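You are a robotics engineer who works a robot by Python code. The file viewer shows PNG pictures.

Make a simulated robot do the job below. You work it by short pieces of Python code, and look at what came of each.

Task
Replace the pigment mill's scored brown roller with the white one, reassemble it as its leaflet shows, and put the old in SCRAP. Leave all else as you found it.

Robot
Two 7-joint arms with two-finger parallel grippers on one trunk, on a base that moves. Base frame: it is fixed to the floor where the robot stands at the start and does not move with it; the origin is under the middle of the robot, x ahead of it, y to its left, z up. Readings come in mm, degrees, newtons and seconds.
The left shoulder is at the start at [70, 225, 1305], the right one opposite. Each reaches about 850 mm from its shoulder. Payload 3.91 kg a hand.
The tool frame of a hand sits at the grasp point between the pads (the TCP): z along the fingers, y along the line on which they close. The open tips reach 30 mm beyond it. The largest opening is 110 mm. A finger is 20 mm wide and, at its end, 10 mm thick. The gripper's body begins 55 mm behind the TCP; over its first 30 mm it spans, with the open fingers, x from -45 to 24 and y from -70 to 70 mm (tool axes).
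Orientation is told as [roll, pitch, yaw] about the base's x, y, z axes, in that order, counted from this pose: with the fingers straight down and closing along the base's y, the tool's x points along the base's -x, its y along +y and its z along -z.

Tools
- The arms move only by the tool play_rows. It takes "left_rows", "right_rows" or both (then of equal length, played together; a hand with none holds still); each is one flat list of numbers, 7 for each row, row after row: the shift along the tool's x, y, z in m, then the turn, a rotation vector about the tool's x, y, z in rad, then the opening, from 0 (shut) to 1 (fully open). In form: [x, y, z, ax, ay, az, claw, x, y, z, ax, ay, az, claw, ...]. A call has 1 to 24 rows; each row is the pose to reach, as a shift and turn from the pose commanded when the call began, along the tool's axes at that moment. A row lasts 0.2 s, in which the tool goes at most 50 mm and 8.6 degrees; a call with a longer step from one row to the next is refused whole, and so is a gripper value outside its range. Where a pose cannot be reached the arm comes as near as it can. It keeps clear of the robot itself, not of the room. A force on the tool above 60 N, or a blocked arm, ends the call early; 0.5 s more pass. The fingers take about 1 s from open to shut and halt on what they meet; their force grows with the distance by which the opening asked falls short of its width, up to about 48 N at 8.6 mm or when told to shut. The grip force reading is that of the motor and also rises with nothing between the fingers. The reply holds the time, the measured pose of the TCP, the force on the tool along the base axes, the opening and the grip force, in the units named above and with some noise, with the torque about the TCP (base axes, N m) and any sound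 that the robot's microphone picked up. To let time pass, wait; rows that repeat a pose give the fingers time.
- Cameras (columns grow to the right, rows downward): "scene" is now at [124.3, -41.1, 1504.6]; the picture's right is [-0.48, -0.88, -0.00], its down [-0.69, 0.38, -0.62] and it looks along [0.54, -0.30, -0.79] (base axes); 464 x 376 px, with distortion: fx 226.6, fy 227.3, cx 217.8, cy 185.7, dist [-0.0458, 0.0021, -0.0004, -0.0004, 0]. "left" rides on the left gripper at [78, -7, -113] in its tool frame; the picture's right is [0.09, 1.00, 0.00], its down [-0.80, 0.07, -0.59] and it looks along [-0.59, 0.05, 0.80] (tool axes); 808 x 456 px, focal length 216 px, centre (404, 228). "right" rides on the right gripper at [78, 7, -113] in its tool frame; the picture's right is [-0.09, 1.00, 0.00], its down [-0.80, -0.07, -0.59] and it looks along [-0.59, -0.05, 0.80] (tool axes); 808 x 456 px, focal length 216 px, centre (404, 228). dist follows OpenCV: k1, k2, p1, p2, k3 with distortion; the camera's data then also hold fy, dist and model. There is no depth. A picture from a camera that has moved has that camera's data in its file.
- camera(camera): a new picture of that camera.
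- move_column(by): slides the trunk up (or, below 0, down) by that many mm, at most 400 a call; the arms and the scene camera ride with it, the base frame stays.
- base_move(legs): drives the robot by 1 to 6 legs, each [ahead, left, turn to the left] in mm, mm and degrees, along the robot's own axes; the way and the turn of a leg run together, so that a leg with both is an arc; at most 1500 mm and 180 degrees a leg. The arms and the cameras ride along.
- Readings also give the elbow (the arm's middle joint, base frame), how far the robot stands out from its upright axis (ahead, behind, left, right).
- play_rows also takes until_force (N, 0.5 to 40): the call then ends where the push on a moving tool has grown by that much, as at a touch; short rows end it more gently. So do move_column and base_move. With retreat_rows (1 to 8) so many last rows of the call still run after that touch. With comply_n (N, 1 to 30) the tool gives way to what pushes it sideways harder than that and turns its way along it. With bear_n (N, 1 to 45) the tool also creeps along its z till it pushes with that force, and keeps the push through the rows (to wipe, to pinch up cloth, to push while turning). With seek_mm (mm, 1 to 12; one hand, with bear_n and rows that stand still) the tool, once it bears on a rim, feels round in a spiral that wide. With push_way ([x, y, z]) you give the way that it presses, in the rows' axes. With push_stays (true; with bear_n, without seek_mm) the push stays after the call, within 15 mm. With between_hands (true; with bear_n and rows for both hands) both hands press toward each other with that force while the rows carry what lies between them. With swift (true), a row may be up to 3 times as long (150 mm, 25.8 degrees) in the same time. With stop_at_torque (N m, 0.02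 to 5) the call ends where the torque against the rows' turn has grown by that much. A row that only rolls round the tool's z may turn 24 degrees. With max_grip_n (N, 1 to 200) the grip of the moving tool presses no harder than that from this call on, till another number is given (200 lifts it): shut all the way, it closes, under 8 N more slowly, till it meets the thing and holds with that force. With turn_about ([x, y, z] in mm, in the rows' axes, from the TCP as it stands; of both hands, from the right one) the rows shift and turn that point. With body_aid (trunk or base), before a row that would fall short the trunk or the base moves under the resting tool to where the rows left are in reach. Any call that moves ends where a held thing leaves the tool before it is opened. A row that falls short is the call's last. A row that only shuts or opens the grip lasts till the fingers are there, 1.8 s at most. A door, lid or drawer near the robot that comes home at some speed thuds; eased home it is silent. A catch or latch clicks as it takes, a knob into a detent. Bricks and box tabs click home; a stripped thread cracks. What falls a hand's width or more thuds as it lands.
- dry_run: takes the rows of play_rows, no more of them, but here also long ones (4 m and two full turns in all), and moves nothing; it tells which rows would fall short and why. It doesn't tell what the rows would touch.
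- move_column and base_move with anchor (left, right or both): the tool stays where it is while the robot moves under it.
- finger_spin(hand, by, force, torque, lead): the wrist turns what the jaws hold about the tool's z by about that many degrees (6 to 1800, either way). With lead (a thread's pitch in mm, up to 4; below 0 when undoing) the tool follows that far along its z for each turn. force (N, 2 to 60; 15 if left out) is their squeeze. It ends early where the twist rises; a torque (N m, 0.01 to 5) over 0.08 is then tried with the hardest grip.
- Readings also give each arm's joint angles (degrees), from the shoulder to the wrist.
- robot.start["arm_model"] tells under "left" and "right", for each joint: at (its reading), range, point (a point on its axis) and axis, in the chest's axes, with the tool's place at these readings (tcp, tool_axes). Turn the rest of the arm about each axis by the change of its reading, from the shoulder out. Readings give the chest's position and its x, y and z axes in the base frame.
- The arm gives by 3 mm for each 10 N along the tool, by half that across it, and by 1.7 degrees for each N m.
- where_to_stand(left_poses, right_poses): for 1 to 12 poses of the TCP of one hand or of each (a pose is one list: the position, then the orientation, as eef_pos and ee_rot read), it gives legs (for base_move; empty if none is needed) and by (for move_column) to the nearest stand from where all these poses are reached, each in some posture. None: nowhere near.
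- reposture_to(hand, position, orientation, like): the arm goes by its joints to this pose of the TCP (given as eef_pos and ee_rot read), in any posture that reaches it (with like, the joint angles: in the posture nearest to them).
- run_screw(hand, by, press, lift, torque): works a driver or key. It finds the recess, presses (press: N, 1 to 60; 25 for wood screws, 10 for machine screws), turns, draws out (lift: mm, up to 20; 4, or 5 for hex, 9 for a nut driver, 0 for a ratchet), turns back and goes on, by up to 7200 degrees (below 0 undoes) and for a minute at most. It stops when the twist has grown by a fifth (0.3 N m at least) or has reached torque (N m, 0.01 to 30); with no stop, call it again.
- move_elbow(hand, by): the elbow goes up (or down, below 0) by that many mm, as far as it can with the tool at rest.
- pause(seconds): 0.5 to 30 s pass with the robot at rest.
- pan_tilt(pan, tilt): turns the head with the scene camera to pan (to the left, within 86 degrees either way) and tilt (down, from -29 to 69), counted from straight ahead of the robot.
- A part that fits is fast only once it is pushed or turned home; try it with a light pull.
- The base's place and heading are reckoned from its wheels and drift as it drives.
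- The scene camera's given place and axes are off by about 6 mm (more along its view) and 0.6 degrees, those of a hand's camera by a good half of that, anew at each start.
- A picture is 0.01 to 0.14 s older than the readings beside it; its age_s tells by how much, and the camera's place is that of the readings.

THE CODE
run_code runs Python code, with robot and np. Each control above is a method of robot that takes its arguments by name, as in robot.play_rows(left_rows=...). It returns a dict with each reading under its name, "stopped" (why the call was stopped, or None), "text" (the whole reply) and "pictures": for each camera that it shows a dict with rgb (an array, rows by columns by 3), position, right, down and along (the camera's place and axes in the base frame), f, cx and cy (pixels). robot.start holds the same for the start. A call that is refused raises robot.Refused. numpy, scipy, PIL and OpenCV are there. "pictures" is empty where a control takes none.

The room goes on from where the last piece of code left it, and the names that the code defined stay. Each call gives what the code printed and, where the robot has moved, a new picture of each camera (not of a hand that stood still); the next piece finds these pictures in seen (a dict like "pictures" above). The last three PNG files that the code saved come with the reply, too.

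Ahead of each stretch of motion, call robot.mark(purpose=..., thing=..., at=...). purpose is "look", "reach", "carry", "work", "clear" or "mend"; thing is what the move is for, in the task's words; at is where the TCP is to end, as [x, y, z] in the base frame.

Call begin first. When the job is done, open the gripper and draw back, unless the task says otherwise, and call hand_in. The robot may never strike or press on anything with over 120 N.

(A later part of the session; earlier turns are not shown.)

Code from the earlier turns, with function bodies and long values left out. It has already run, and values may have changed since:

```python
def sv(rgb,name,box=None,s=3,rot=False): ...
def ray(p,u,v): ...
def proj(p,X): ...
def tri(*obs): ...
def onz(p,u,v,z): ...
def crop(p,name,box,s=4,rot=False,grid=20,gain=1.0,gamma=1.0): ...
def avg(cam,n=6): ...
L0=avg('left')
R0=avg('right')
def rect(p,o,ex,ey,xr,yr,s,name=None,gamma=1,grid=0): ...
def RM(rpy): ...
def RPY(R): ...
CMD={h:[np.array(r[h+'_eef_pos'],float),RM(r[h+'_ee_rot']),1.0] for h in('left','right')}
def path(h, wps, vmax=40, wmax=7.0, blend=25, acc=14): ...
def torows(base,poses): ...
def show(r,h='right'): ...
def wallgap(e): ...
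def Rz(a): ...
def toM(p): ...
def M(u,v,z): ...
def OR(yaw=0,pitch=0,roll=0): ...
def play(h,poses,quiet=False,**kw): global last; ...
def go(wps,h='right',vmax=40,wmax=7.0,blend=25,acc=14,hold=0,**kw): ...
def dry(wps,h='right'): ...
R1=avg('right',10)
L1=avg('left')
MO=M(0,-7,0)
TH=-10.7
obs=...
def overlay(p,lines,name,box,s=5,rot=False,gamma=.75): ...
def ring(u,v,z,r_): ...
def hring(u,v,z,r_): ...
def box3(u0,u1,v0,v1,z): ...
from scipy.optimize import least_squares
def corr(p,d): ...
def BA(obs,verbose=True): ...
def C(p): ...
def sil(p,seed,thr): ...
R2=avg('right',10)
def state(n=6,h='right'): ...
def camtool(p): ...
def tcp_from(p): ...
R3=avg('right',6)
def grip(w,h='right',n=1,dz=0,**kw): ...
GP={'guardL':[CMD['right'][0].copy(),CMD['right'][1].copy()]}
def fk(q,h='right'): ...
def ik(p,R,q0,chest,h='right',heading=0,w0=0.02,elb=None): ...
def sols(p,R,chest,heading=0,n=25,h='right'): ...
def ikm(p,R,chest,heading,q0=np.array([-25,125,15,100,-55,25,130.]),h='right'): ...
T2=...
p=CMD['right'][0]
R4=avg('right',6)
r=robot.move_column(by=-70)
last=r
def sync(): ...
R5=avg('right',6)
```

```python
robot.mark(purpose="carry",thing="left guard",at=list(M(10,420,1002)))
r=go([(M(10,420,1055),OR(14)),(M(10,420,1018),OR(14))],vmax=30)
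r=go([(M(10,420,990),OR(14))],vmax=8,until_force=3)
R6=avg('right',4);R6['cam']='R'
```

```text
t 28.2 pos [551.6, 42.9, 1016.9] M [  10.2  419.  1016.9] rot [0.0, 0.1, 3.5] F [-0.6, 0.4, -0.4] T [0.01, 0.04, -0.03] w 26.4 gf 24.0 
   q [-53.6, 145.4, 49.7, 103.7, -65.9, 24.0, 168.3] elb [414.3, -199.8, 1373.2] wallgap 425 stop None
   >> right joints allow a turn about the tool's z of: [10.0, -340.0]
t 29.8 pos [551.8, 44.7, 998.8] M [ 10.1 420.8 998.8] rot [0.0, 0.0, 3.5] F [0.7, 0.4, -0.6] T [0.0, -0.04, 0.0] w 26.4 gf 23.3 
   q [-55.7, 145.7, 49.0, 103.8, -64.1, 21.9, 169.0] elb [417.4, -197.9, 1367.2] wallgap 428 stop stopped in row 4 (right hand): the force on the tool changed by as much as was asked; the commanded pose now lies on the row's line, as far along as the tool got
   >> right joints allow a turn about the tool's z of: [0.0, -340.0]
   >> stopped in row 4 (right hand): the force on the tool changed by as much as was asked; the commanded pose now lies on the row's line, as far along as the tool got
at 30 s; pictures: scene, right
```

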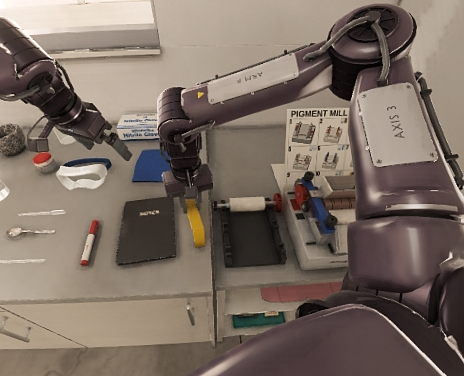

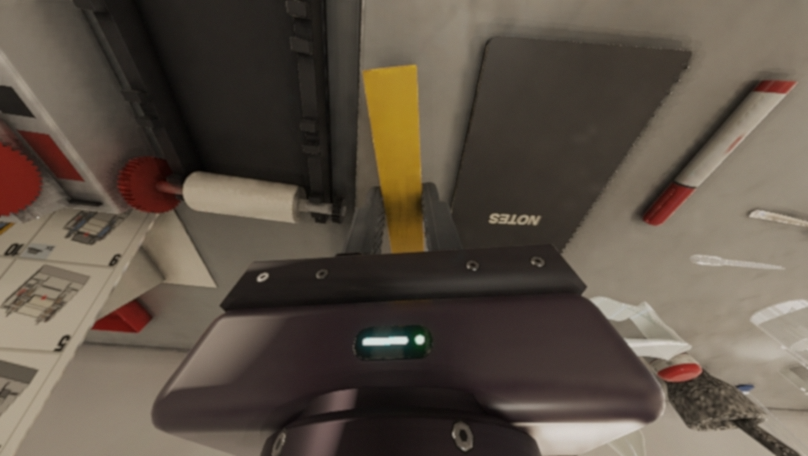

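```python
PL={'guardL':[CMD['right'][0].copy(),CMD['right'][1].copy()]}
robot.mark(purpose="clear",thing="left guard",at=list(M(10,420,1050)))
r=grip(46,n=2)
robot.mark(purpose="reach",thing="right guard",at=list(M(-6,-105,1018)))
p=CMD['right'][0]
r=go([(p+[0,0,65],),(M(-6,100,1100),OR(3),46),(M(-6,-105,1095),OR(),44),(M(-6,-105,1050),OR(),44)],hold=1)
R7=avg('right',8);R7['cam']='R'
crop(R7,'a.png',(300,0,760,260),3.4,gamma=.7,rot=True)
```

```text
t 30.5 pos [552.3, 44.3, 998.9] M [ 10.7 420.5 998.9] rot [0.0, 0.1, 3.5] F [0.4, -0.6, 0.0] T [-0.02, 0.0, -0.02] w 46.4 gf 0.1 
   q [-55.7, 145.7, 48.9, 103.7, -64.0, 22.0, 168.8] elb [417.4, -197.9, 1367.2] wallgap 428 stop None
   >> right joints allow a turn about the tool's z of: [0.0, -340.0]
t 35.0 pos [433.8, -468.9, 1049.2] M [ -10.5 -105.8 1049.2] rot [0.2, -0.1, -10.9] F [-0.8, -0.5, 0.3] T [-0.01, 0.01, -0.02] w 44.2 gf 0.0 
   q [25.3, 131.8, -56.2, 98.3, -60.5, 33.4, 107.4] elb [166.4, -362.7, 1407.9] wallgap 217 stop None
   >> right joints allow a turn about the tool's z of: [70.0, -300.0]
at 35 s; pictures: scene, right, a.png
```

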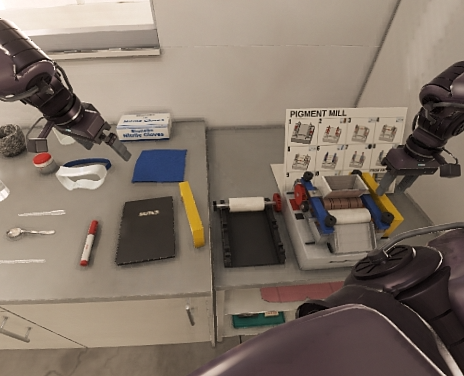

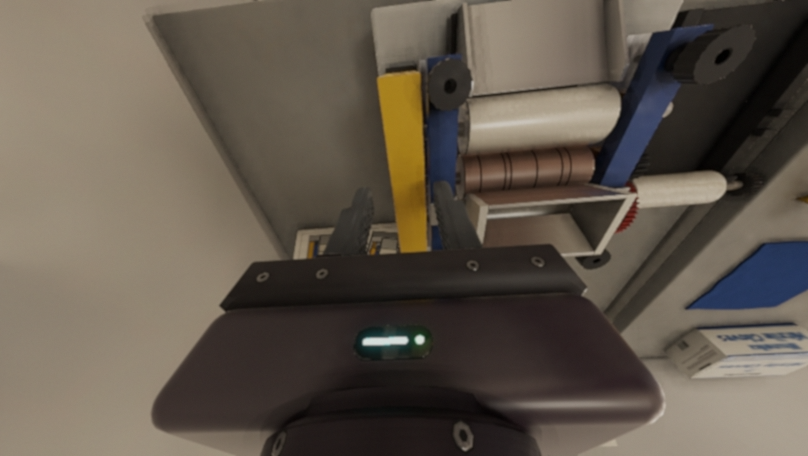

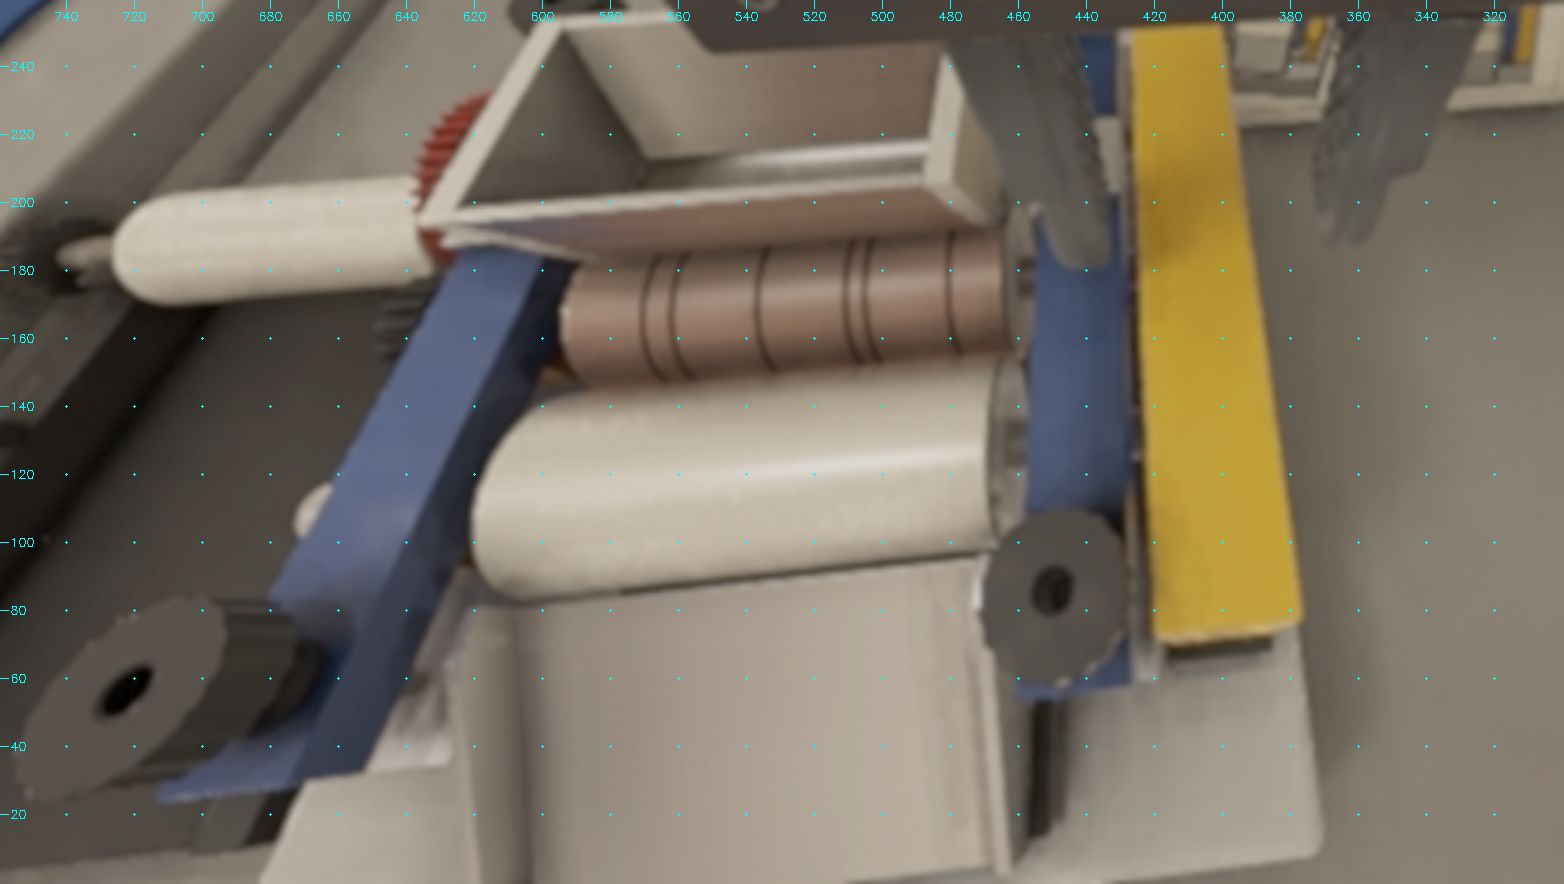

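```python
print('nFR',toM(onz(C(R7),450,86,1007)),'nFL',toM(onz(C(R7),723,56,1007)))
print('gR fi',toM(onz(C(R7),420,70.5,997)),'fo',toM(onz(C(R7),376.5,76,997)),'back',toM(onz(C(R7),426.5,250,997)),toM(onz(C(R7),400,251,997)))
print('before: nFR',toM(onz(C(R2),116,117.5,1007)),toM(onz(C(R1),291.5,32.5,1007)),'nFL',toM(onz(C(R2),343,92.3,1007)),toM(onz(C(R3),327.5,94,1007)))
print('gL',toM(onz(C(R3),416.5,63,997)),toM(onz(C(R3),363,70,997)),toM(onz(C(R3),423.5,249,997)),toM(onz(C(R3),391.5,251,997)))
print(last['text'])
```

```text
nFR [ -75.1   -73.54 1007.  ] nFL [ -75.78   76.55 1007.  ]
gR fi [-83.93 -90.37 997.  ] fo [ -83.63 -117.28  997.  ] back [ 63.95 -90.41 997.  ] [  63.04 -117.35  997.  ]
before: nFR [ -76.21  -74.15 1007.  ] [ -76.52  -75.74 1007.  ] nFL [ -76.81   75.54 1007.  ] [ -75.5   76.7 1007. ]
gL [-83.51 120.17 997.  ] [-83.13  93.89 997.  ] [ 37.35 119.3  997.  ] [ 37.33  93.04 997.  ]
t: 35.0
left_eef_pos: [649.4, 226.5, 1145.2]
left_ee_rot: [-0.2, -21.9, -36.6]
left_force: [0.8, 0.5, 0.3]
left_torque: [0.02, -0.02, -0.03]
left_width: 110.0
left_grasp_force: 0.1
left_joint angles: [123.2, 0.2, -124.2, 59.5, -49.4, 41.7, 109.5]
left_elbow: [272.7, 375.4, 1391.2]
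right_eef_pos: [433.8, -468.9, 1049.2]
right_ee_rot: [0.2, -0.1, -10.9]
right_force: [-0.8, -0.5, 0.3]
right_torque: [-0.01, 0.01, -0.02]
right_width: 44.2
right_grasp_force: 0.0
right_joint angles: [25.3, 131.8, -56.2, 98.3, -60.5, 33.4, 107.4]
right_elbow: [166.4, -362.7, 1407.9]
right joints allow a turn about the tool's z of: [70.0, -300.0]
trunk travel left (down, up): [-730.0, 210.0]
robot x, y, heading: [25.8, 79.4, 18.0]
stands out: [705.0, 265.0, 288.0, 706.0]
chest position: [29.7, 74.1, 1235.1]
chest axes: [[0.951, 0.3092, -0.0034], [-0.3092, 0.951, 0.0025], [0.004, -0.0014, 1.0]]
head pan, tilt: [-31.9, 44.9]
at 35 s; pictures: none, as the robot has not moved
```

```python
r=go([(M(-6,-103.6,1019),OR(),44)],vmax=20,until_force=4,hold=1)
```

```text
t 36.8 pos [435.2, -467.1, 1020.5] M [  -9.4 -103.8 1020.5] rot [0.2, -0.1, -11.0] F [0.7, 0.0, -0.8] T [-0.02, 0.01, -0.01] w 44.2 gf 0.1 
   q [26.2, 128.7, -59.0, 98.9, -58.0, 29.8, 108.8] elb [175.1, -369.1, 1396.7] wallgap 213 stop None
   >> right joints allow a turn about the tool's z of: [70.0, -310.0]
at 37 s; pictures: scene, right
```

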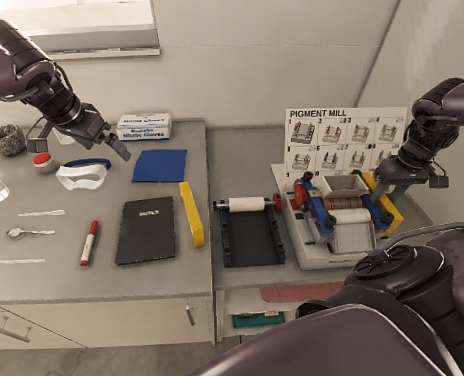

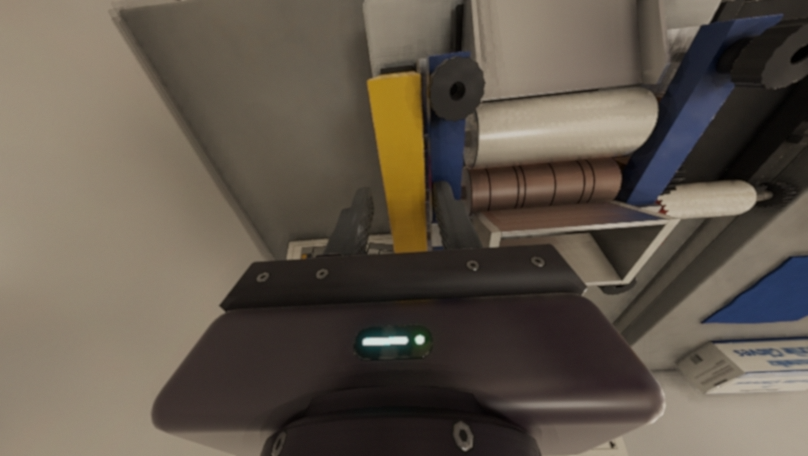

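```python
def rs(h='right'): CMD[h]=[np.array(last[h+'_eef_pos'],float),RM(last[h+'_ee_rot']),CMD[h][2]]
rs()
r=grip(0,dz=-2.0,n=3,max_grip_n=25)
rs();GP['guardR']=[CMD['right'][0].copy(),CMD['right'][1].copy()]
robot.mark(purpose="carry",thing="right guard",at=list(M(8,-150,953)))
p=CMD['right'][0]
r=go([(p+[0,0,35],)],vmax=12,until_force=12)
R8=avg('right',4);R8['cam']='R'
crop(R8,'a.png',(100,0,500,260),3.4,gamma=.7,rot=True)
print([toM(onz(C(R7),u,v,848)) for u,v in[(152,15),(285,255),(298,230),(390,223)]])
```

```text
t 38.0 pos [437.0, -465.3, 1017.2] M [  -8.  -101.7 1017.2] rot [0.3, 0.0, -10.7] F [1.1, 5.3, 0.5] T [-0.09, 0.25, -0.02] w 26.4 gf 22.9 
   q [26.1, 128.3, -59.0, 98.6, -57.9, 29.9, 108.5] elb [177.2, -372.7, 1395.2] wallgap 210 stop None
   >> right joints allow a turn about the tool's z of: [70.0, -310.0]
t 39.9 pos [435.2, -467.3, 1052.2] M [  -9.4 -104.  1052.2] rot [0.1, -0.3, -10.8] F [0.0, -0.7, -0.3] T [0.0, 0.0, 0.01] w 26.5 gf 21.7 
   q [25.7, 131.8, -55.9, 98.3, -61.2, 33.3, 107.1] elb [166.1, -364.6, 1410.5] wallgap 216 stop None
   >> right joints allow a turn about the tool's z of: [70.0, -300.0]
   >> heard: pop
[array([-153.34, -357.5 ,  848.  ]), array([ 189.84, -361.35,  848.  ]), array([ 131.9 , -312.15,  848.  ]), array([ 131.02, -144.3 ,  848.  ])]
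at 40 s; pictures: scene, right, a.png
```

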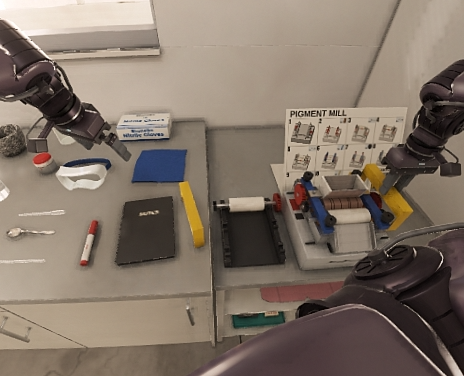

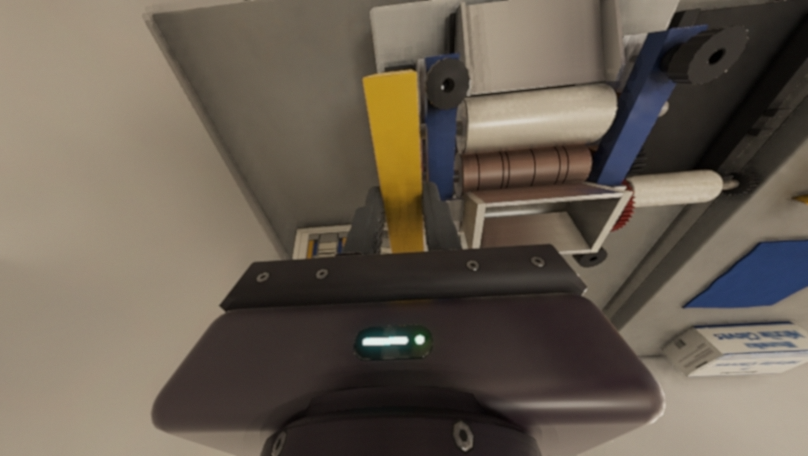

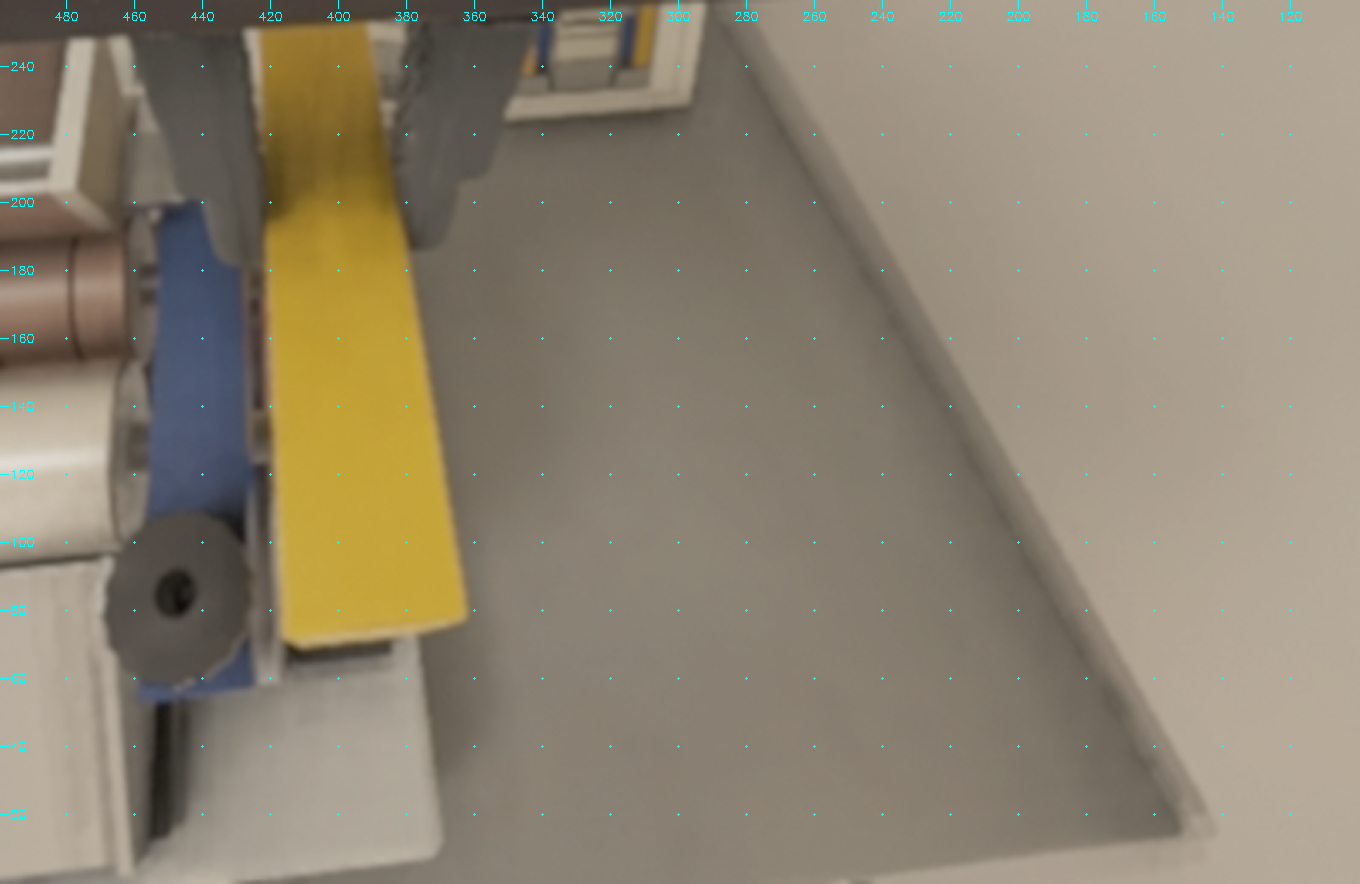

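```python
CMD['right'][0]=np.array(last['right_eef_pos'],float)
robot.mark(purpose="carry",thing="right guard",at=list(M(10,-156,952)))
Rg=CMD['right'][1]
r=go([(M(5,-156,1056),),(M(10,-156,966),)],vmax=30,blend=15)
r=go([(M(10,-156,935),)],vmax=8,until_force=3)
```

```text
t 41.7 pos [445.6, -522.5, 968.1] M [  11.1 -156.3  968.1] rot [-0.2, -0.1, -10.8] F [0.0, 0.6, -0.7] T [-0.01, 0.03, 0.01] w 26.5 gf 22.4 
   q [22.1, 119.0, -63.0, 84.4, -54.1, 29.8, 102.1] elb [205.7, -388.9, 1358.0] wallgap 199 stop None
   >> right joints allow a turn about the tool's z of: [80.0, -350.0]
t 43.3 pos [445.9, -524.6, 947.2] M [  11.7 -158.3  947.2] rot [-0.2, -0.1, -10.8] F [-0.1, -0.6, 2.1] T [0.04, 0.13, 0.01] w 26.5 gf 22.7 
   q [22.1, 116.7, -64.5, 83.4, -52.4, 28.4, 102.4] elb [212.7, -391.6, 1347.9] wallgap 198 stop stopped in row 4 (right hand): the force on the tool changed by as much as was asked; the commanded pose now lies on the row's line, as far along as the tool got
   >> right joints allow a turn about the tool's z of: [80.0, -340.0]
   >> stopped in row 4 (right hand): the force on the tool changed by as much as was asked; the commanded pose now lies on the row's line, as far along as the tool got
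at 43 s; pictures: scene, right
```

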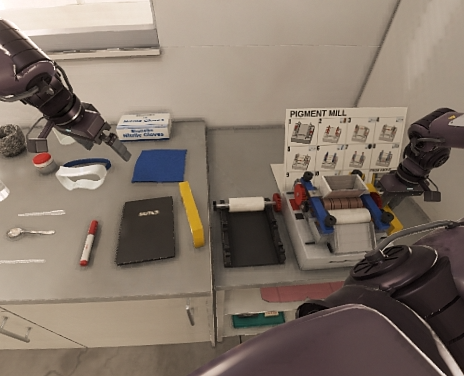

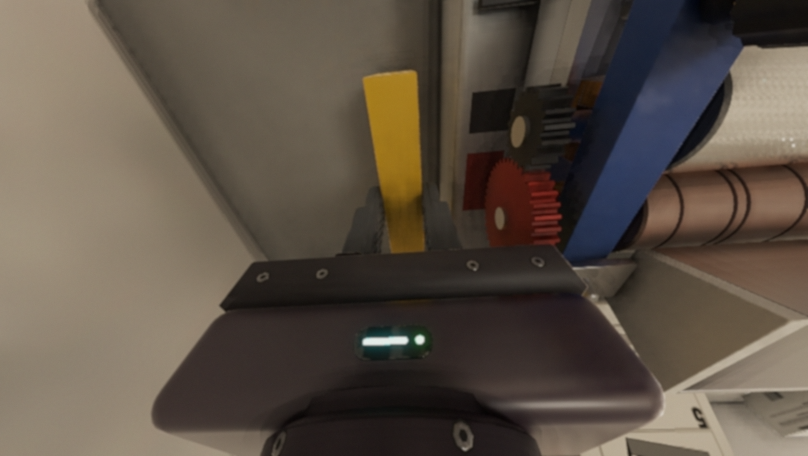

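```python
PL['guardR']=[CMD['right'][0].copy(),CMD['right'][1].copy()]
R9=avg('right',4);R9['cam']='R'
robot.mark(purpose="clear",thing="right guard",at=list(M(11,-158,990)))
r=grip(46,n=2,dz=0.4)
robot.mark(purpose="reach",thing="hopper",at=list(M(27,1.5,1040)))
p=CMD['right'][0]
r=go([(p+[0,0,45],),(M(15,-140,1085),OR(35),65),(M(27,1.5,1085),OR(90),82)],hold=1)
rs()
R10=avg('right',8);R10['cam']='R'
crop(R10,'a.png',(200,0,620,260),3.7,gamma=.7,rot=True)
```

```text
t 44.2 pos [447.6, -523.8, 948.3] M [  13.3 -157.2  948.3] rot [-0.2, 0.0, -10.8] F [0.1, 0.5, -0.6] T [0.01, 0.01, -0.01] w 46.3 gf 0.0 
   q [22.2, 116.7, -64.4, 83.5, -52.5, 28.5, 102.4] elb [212.3, -393.7, 1348.4] wallgap 196 stop None
   >> right joints allow a turn about the tool's z of: [80.0, -340.0]
t 47.9 pos [490.0, -369.0, 1086.8] M [  26.2    2.8 1086.8] rot [0.3, -0.2, 79.2] F [0.3, 0.3, 0.3] T [0.0, -0.01, 0.03] w 81.4 gf 0.1 
   q [12.9, 135.2, -35.6, 105.6, -60.2, 37.6, 34.8] elb [202.1, -335.2, 1439.8] wallgap 251 stop None
   >> right joints allow a turn about the tool's z of: [140.0, -210.0]
at 48 s; pictures: scene, right, a.png
```

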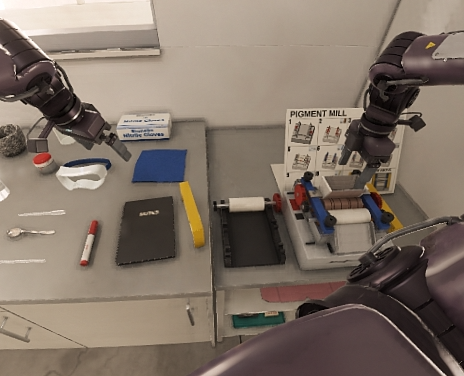

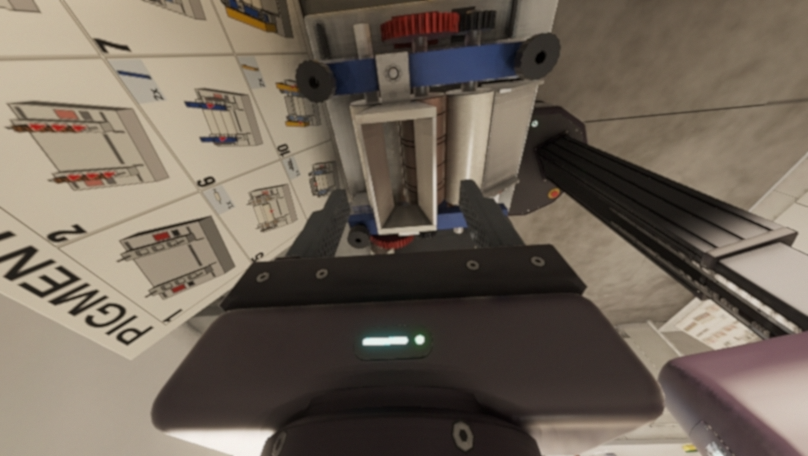

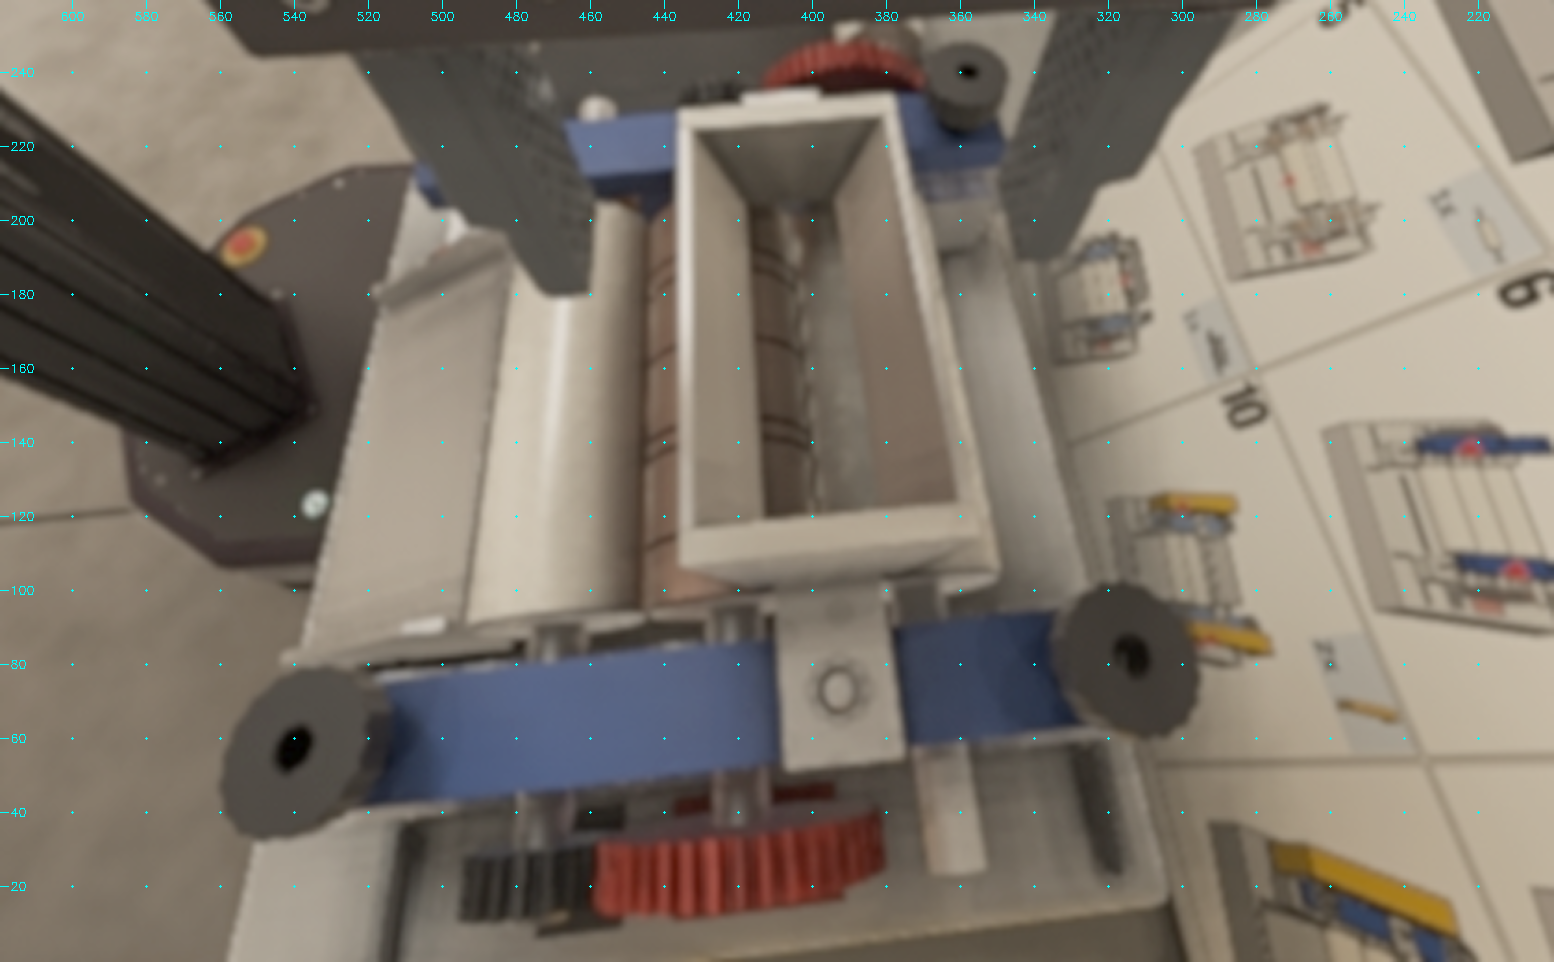

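```python
obs['nFR']+=[(R10,540,57.1),(R7,450,86),(R3,39,123.5)]
obs['nFL']+=[(R7,723,56),(R3,327.5,94)]
obs['nBR']+=[(R10,313.8,82.2),(R4,287.7,220)]
obs['nBL']+=[(R10,358.1,240),(R5,93.5,161)]
obs['nFR']+=[(R4,224.5,94),(R8,447.8,85)]
obs['pinR']+=[(R10,392.7,72.7)]
obs['hFL']+=[(R10,436,230)];obs['hBL']+=[(R10,377,233.8)]
PRE=[id(p) for p in(L0,L1,R0,R1,R2,R3,R4)]
def BA2(obs,verbose=True,DC0=None):
    ks=list(obs);X0=np.array([tri(*obs[k])[0] for k in ks])
    pics={id(p):p for k in ks for p,_,_ in obs[k]};ids=list(pics);n=len(ids)
    def cams(x):
        D={'L':x[:6],'R':x[6:12]};out={}
        for j,i in enumerate(ids):
            q=corr(pics[i],D[pics[i]['cam']]+x[15+6*j:21+6*j])
            if i in PRE:
                Rd=Rz(x[14]);q['position']=Rd@(q['position']-MO)+MO+[x[12],x[13],0]
                for a in('right','down','along'):q[a]=Rd@q[a]
            out[i]=q
        return out
    o=15+6*n
    def res(x):
        cs=cams(x);out=[]
        for i,k in enumerate(ks):
            for p,u,v in obs[k]: out+=list((proj(cs[id(p)],x[o+3*i:o+3+3*i])[0]-[u,v])/0.6)
        return np.r_[out,x[:3]/2.5,x[3:6]/.35,x[6:9]/2.5,x[9:12]/.35,x[12:15]/[3,3,.4],x[15:o]/np.tile([.4,.4,.4,.1,.1,.1],n)]
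    s=least_squares(res,np.r_[np.zeros(o),X0.ravel()],loss='soft_l1',max_nfev=30)
    if verbose:
        print('L',s.x[:6],'R',s.x[6:12],'drift',s.x[12:15],'rms',np.sqrt(np.mean(s.fun**2)))
        for i,k in enumerate(ks): print(k,toM(s.x[o+3*i:o+3+3*i]))
    return {'L':s.x[:6],'R':s.x[6:12]}
for k in('leafBR','cloth1','cloth2'):obs.pop(k,None)
DC=BA2(obs)
_=rect(C(R10),M(0,0,987),-Rz(TH)[:,1],-Rz(TH)[:,0],(-130,130),(-130,130),5,'a.png',gamma=.7,grid=10)
```

```text
L [ 2.92 -1.11 -1.77 -0.3   0.07  0.01] R [ 0.44 -0.14  1.71 -0.31  0.14 -0.34] drift [1.34 2.42 0.2 ] rms 0.5620772539309731
nFL [ -77.54   78.65 1007.85]
nFR [ -76.64  -72.52 1008.1 ]
nBL [  82.42   78.84 1008.13]
nBR [  82.82  -71.2  1008.75]
hBL [  54.54   57.31 1027.  ]
hFL [  -3.74   57.46 1027.16]
hFR [  -2.88  -51.32 1025.03]
hBR [  55.37  -51.66 1025.78]
pinL [ 24.97  78.36 994.53]
pinR [ 25.87 -71.88 994.04]
gLfi [-85.41  95.37 997.61]
gLfo [-85.89 122.   997.2 ]
gLfootf [-84.69 120.7  915.39]
gLfootb [ 90.8  120.66 915.27]
gRfo [ -84.08 -115.16  998.81]
earFL [ 11.77  88.77 993.28]
redmark [ 25.73 120.13 916.17]
blackmark [ -7.98 119.4  914.99]
rackA [-88.33 176.55 887.8 ]
rackB [-67.31 176.95 887.89]
rackC [ -8.29 177.59 888.96]
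rackD [ 13.41 177.82 888.92]
rackE [-68.16 327.04 888.73]
rackF [ -9.06 326.48 888.82]
rackG [ 12.09 327.42 888.52]
at 48 s; pictures: a.png
```

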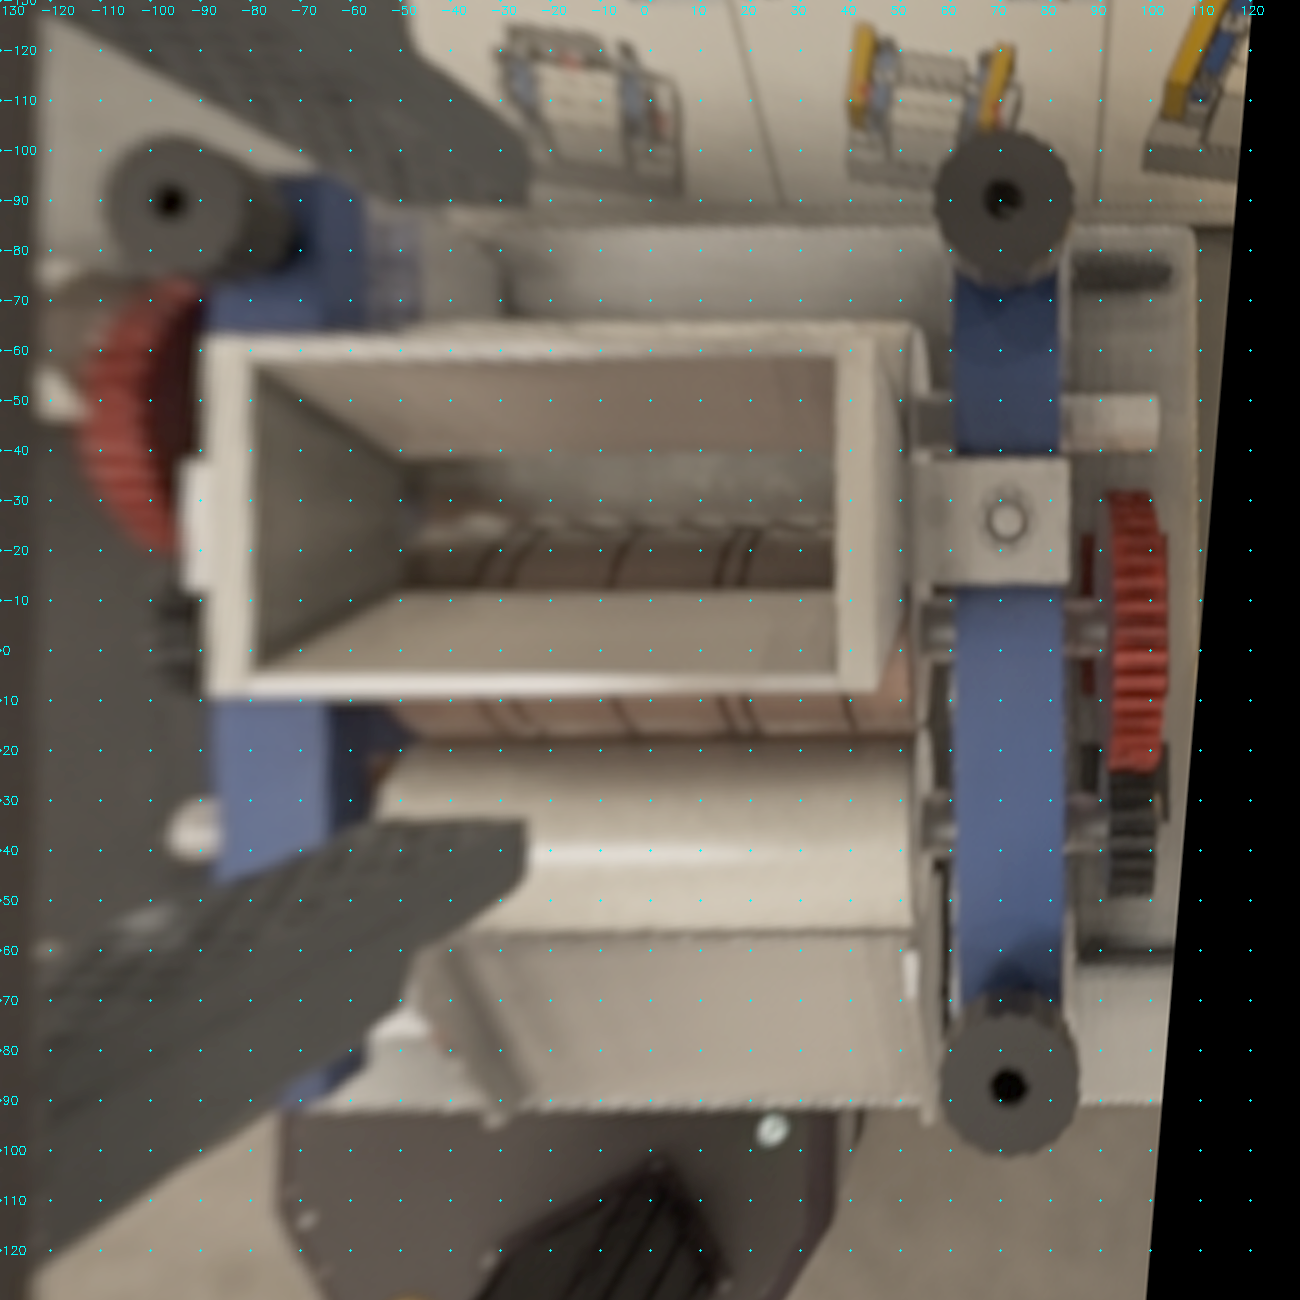

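```python
MO=M(2.8,3.4,0);TH=-10.45
robot.mark(purpose="reach",thing="hopper",at=list(M(22.5,0,1032)))
r=go([(M(22.5,0,1032),OR(90),76)],vmax=25,hold=1)
R11=avg('right',4);R11['cam']='R'
r=grip(0,n=3,max_grip_n=25)
```

```text
t 49.3 pos [489.2, -369.4, 1031.5] M [  22.7   -1.2 1031.5] rot [0.0, -0.3, 79.5] F [0.0, 0.6, 0.3] T [-0.01, 0.0, 0.02] w 76.4 gf 0.1 
   q [12.7, 129.4, -39.4, 107.0, -56.2, 30.1, 36.6] elb [213.6, -352.9, 1419.7] wallgap 236 stop None
   >> right joints allow a turn about the tool's z of: [140.0, -220.0]
t 51.3 pos [489.3, -369.2, 1031.4] M [  22.7   -1.  1031.4] rot [-0.2, -0.1, 79.5] F [2.0, 1.3, 0.0] T [-0.02, -0.02, -0.02] w 57.2 gf 22.2 
   q [12.9, 129.5, -39.5, 107.4, -56.1, 29.7, 36.8] elb [210.6, -354.1, 1414.5] wallgap 234 stop None
   >> right joints allow a turn about the tool's z of: [140.0, -220.0]
at 51 s; pictures: scene, right
```

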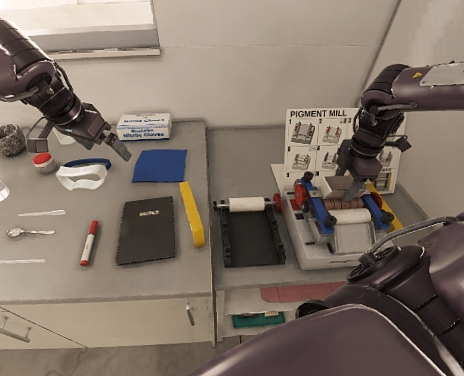

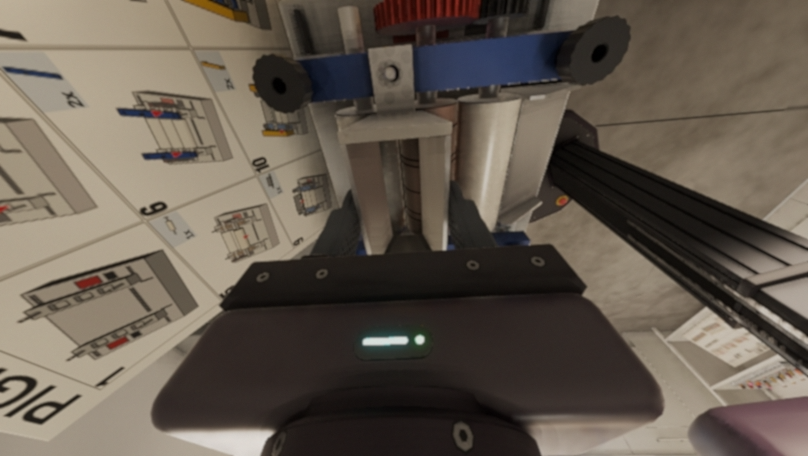

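```python
GP['hopper']=[np.array(last['right_eef_pos'],float),RM(last['right_ee_rot'])]
R12=avg('right',6);R12['cam']='R'
robot.mark(purpose="carry",thing="hopper",at=list(M(170,240,892)))
p=CMD['right'][0]
r=go([(p+[0,0,22],)],vmax=10,until_force=15)
R13=avg('right',4);R13['cam']='R'
crop(R13,'a.png',(240,0,640,260),3.7,gamma=.7,rot=True)
dry([(M(22,0,1090),),(M(130,240,1075),),(M(170,240,980),),(M(170,240,885),)])
```

```text
t 52.5 pos [490.0, -370.6, 1053.0] M [  23.7   -2.3 1053. ] rot [-0.2, -0.1, 79.5] F [-0.1, -0.1, -1.5] T [0.04, -0.02, -0.01] w 57.2 gf 22.2 
   q [13.4, 131.6, -38.0, 106.9, -57.9, 32.4, 35.9] elb [207.8, -347.0, 1423.3] wallgap 241 stop None
   >> right joints allow a turn about the tool's z of: [140.0, -220.0]
every row is in reach
at 53 s; pictures: scene, right, a.png
```

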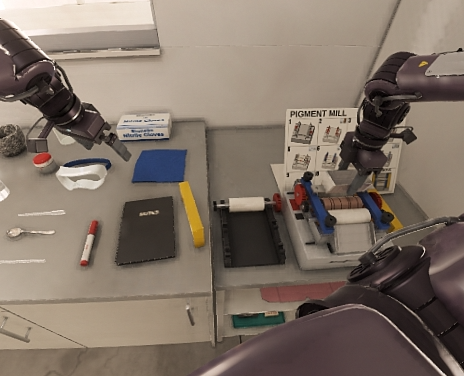

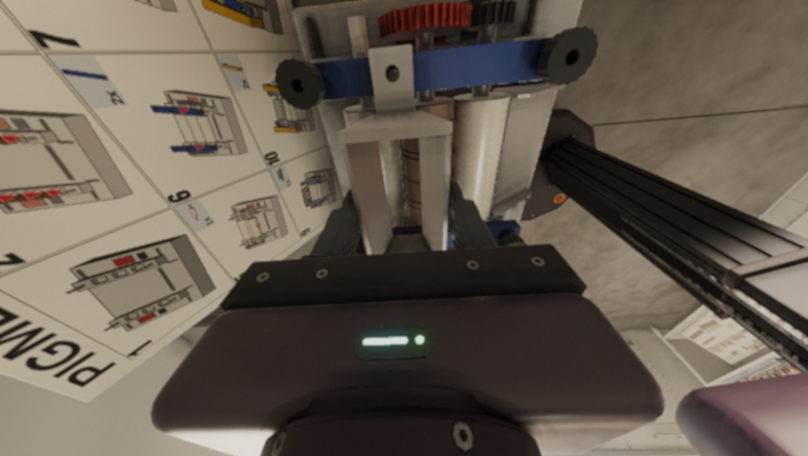

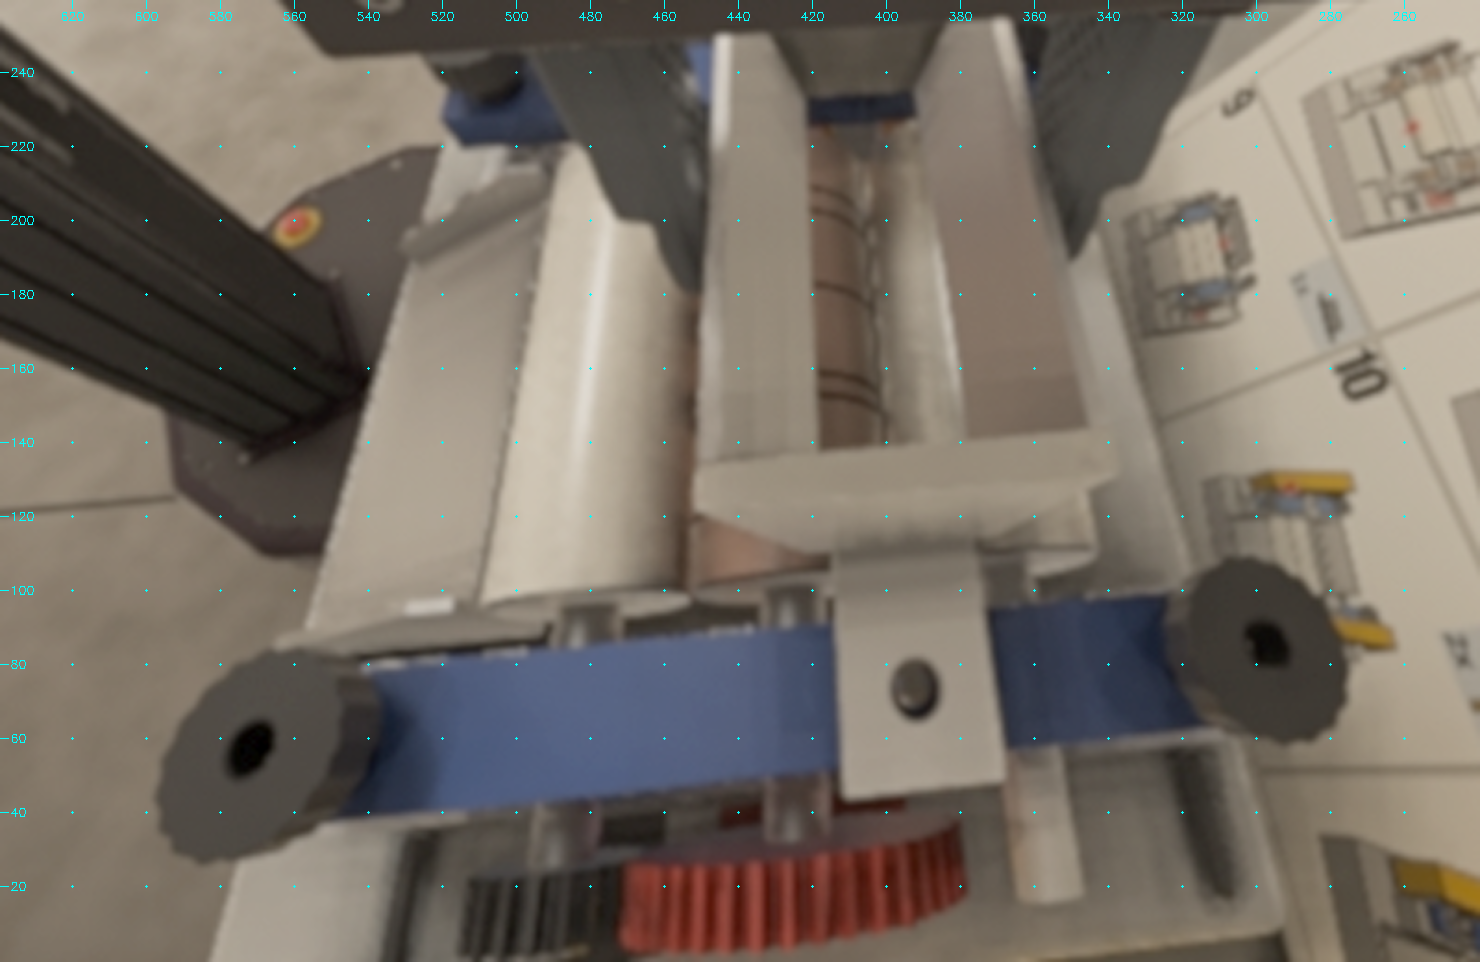

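```python
r=go([(M(24,0,1090),),(M(110,235,1070),),(M(170,242,990),),(M(170,242,915),)],blend=40,hold=1)
rs()
R14=avg('right',4);R14['cam']='R'
p=CMD['right'][0]
r=go([(p+[0,0,-40],)],vmax=8,until_force=3)
```

```text
t 55.9 pos [678.4, -159.7, 912.9] M [170.7 239.3 912.9] rot [-0.2, -0.1, 79.5] F [-0.2, -0.3, -1.5] T [0.0, -0.03, -0.02] w 57.2 gf 22.2 
   q [-62.3, 138.4, 24.2, 76.2, -47.7, 29.6, 62.7] elb [423.5, -233.5, 1327.4] wallgap 394 stop None
   >> right joints allow a turn about the tool's z of: [110.0, -240.0]
t 57.6 pos [677.4, -158.2, 894.6] M [169.4 240.6 894.6] rot [-0.2, -0.1, 79.5] F [0.6, 1.2, -1.6] T [0.02, 0.0, 0.02] w 57.2 gf 22.5 
   q [-65.0, 138.9, 24.6, 75.2, -45.9, 28.8, 63.5] elb [429.9, -231.2, 1313.4] wallgap 397 stop stopped in row 4 (right hand): the force on the tool changed by as much as was asked; the commanded pose now lies on the row's line, as far along as the tool got
   >> right joints allow a turn about the tool's z of: [110.0, -240.0]
   >> stopped in row 4 (right hand): the force on the tool changed by as much as was asked; the commanded pose now lies on the row's line, as far along as the tool got
at 58 s; pictures: scene, right
```

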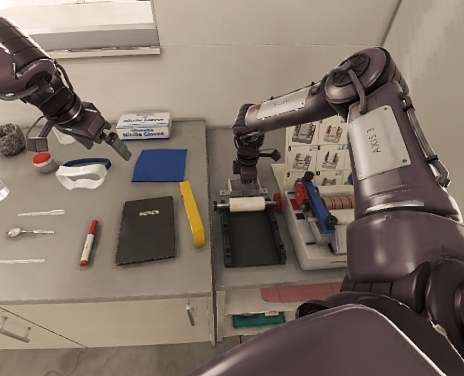

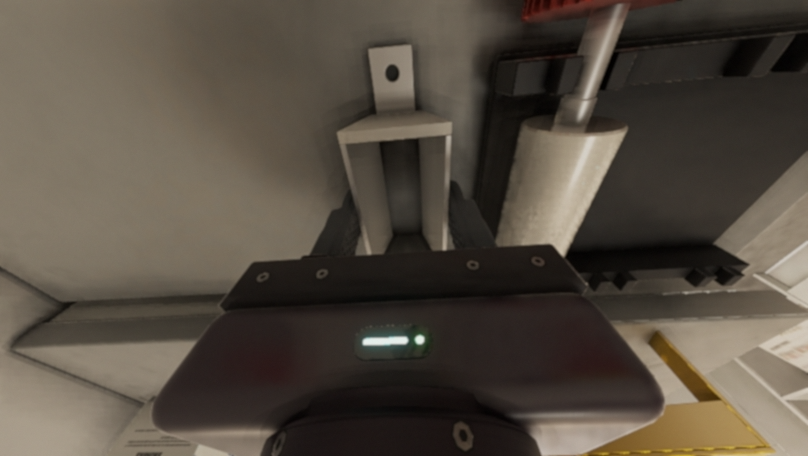

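```python
p=CMD['right'][0]
r=go([(p+[0,0,-1.5],)],hold=2)
```

```text
t 58.3 pos [677.3, -158.3, 894.6] M [169.4 240.5 894.6] rot [-0.2, -0.1, 79.5] F [-1.9, 0.7, 3.0] T [-0.06, 0.08, 0.04] w 57.2 gf 22.1 
   q [-65.2, 139.0, 24.6, 74.9, -45.8, 29.0, 63.4] elb [425.8, -229.6, 1315.0] wallgap 398 stop None
   >> right joints allow a turn about the tool's z of: [100.0, -240.0]
at 58 s; pictures: scene
```

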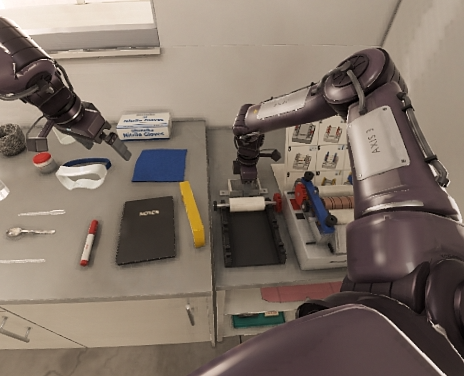

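```python
rs();PL['hopper']=[CMD['right'][0].copy(),CMD['right'][1].copy()]
robot.mark(purpose="clear",thing="hopper",at=list(M(170,240,950)))
r=grip(76,n=2,dz=1.0)
R15=avg('right',4);R15['cam']='R'
robot.mark(purpose="reach",thing="rear left nut",at=list(M(80,75,1024)))
p=CMD['right'][0]
r=go([(p+[0,0,50],),(M(140,215,1065),OR(90),60),(M(80,75,1075),OR(90),46),(M(80,75,1052),OR(90),42)],hold=1)
rs()
def pic(n=6):
    p=avg('right',n);p['cam']='R';return p
def top(p,u,v,z,h=25,s=8,name=None,gamma=.6,grid=5):
    return rect(C(p),M(0,0,z),-Rz(TH)[:,1],-Rz(TH)[:,0],(-v-h,-v+h),(-u-h,-u+h),s,name,gamma=gamma,grid=grid)
def hole(p,u,v,z,rad=6.5):
    s=8;h=12
    a=top(p,u,v,z,h,s,gamma=1,grid=0).astype(float).mean(2)
    yy,xx=np.mgrid[:a.shape[0],:a.shape[1]];cx=cy=h*s
    for it in range(4):
        d=np.hypot(xx-cx,yy-cy)/s
        bg=np.median(a[(d>5.5)&(d<8)]);mn=np.percentile(a[d<rad],8)
        w=np.clip((bg-a)/(bg-mn)-.3,0,.35)*(d<rad)
        cx=(w*xx).sum()/w.sum();cy=(w*yy).sum()/w.sum()
    return np.array([u-(cy/s-h),v-(cx/s-h)])
R16=pic();print(hole(R16,80,75,1008))
_=top(R16,80,75,1008,40,10,'a.png')
```

```text
t 59.2 pos [678.4, -159.0, 891.2] M [170.6 240.  891.2] rot [-0.1, -0.1, 79.5] F [-0.1, 0.0, -0.4] T [-0.01, -0.02, 0.01] w 76.1 gf 0.0 
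   q [-65.3, 139.0, 24.6, 75.0, -45.7, 28.9, 63.5] elb [425.8, -229.6, 1315.0] wallgap 398 stop None
   >> right joints allow a turn about the tool's z of: [100.0, -240.0]
t 62.2 pos [560.0, -304.5, 1050.6] M [  80.5   75.4 1050.6] rot [-0.3, 0.0, 79.8] F [0.5, 0.3, -0.3] T [-0.01, 0.0, 0.0] w 44.4 gf 0.1 
   q [-5.5, 122.9, -10.9, 98.9, -66.9, 29.4, 41.8] elb [271.6, -346.6, 1393.0] wallgap 254 stop None
   >> right joints allow a turn about the tool's z of: [130.0, -230.0]
[80.07 74.52]
at 62 s; pictures: scene, right, a.png
```

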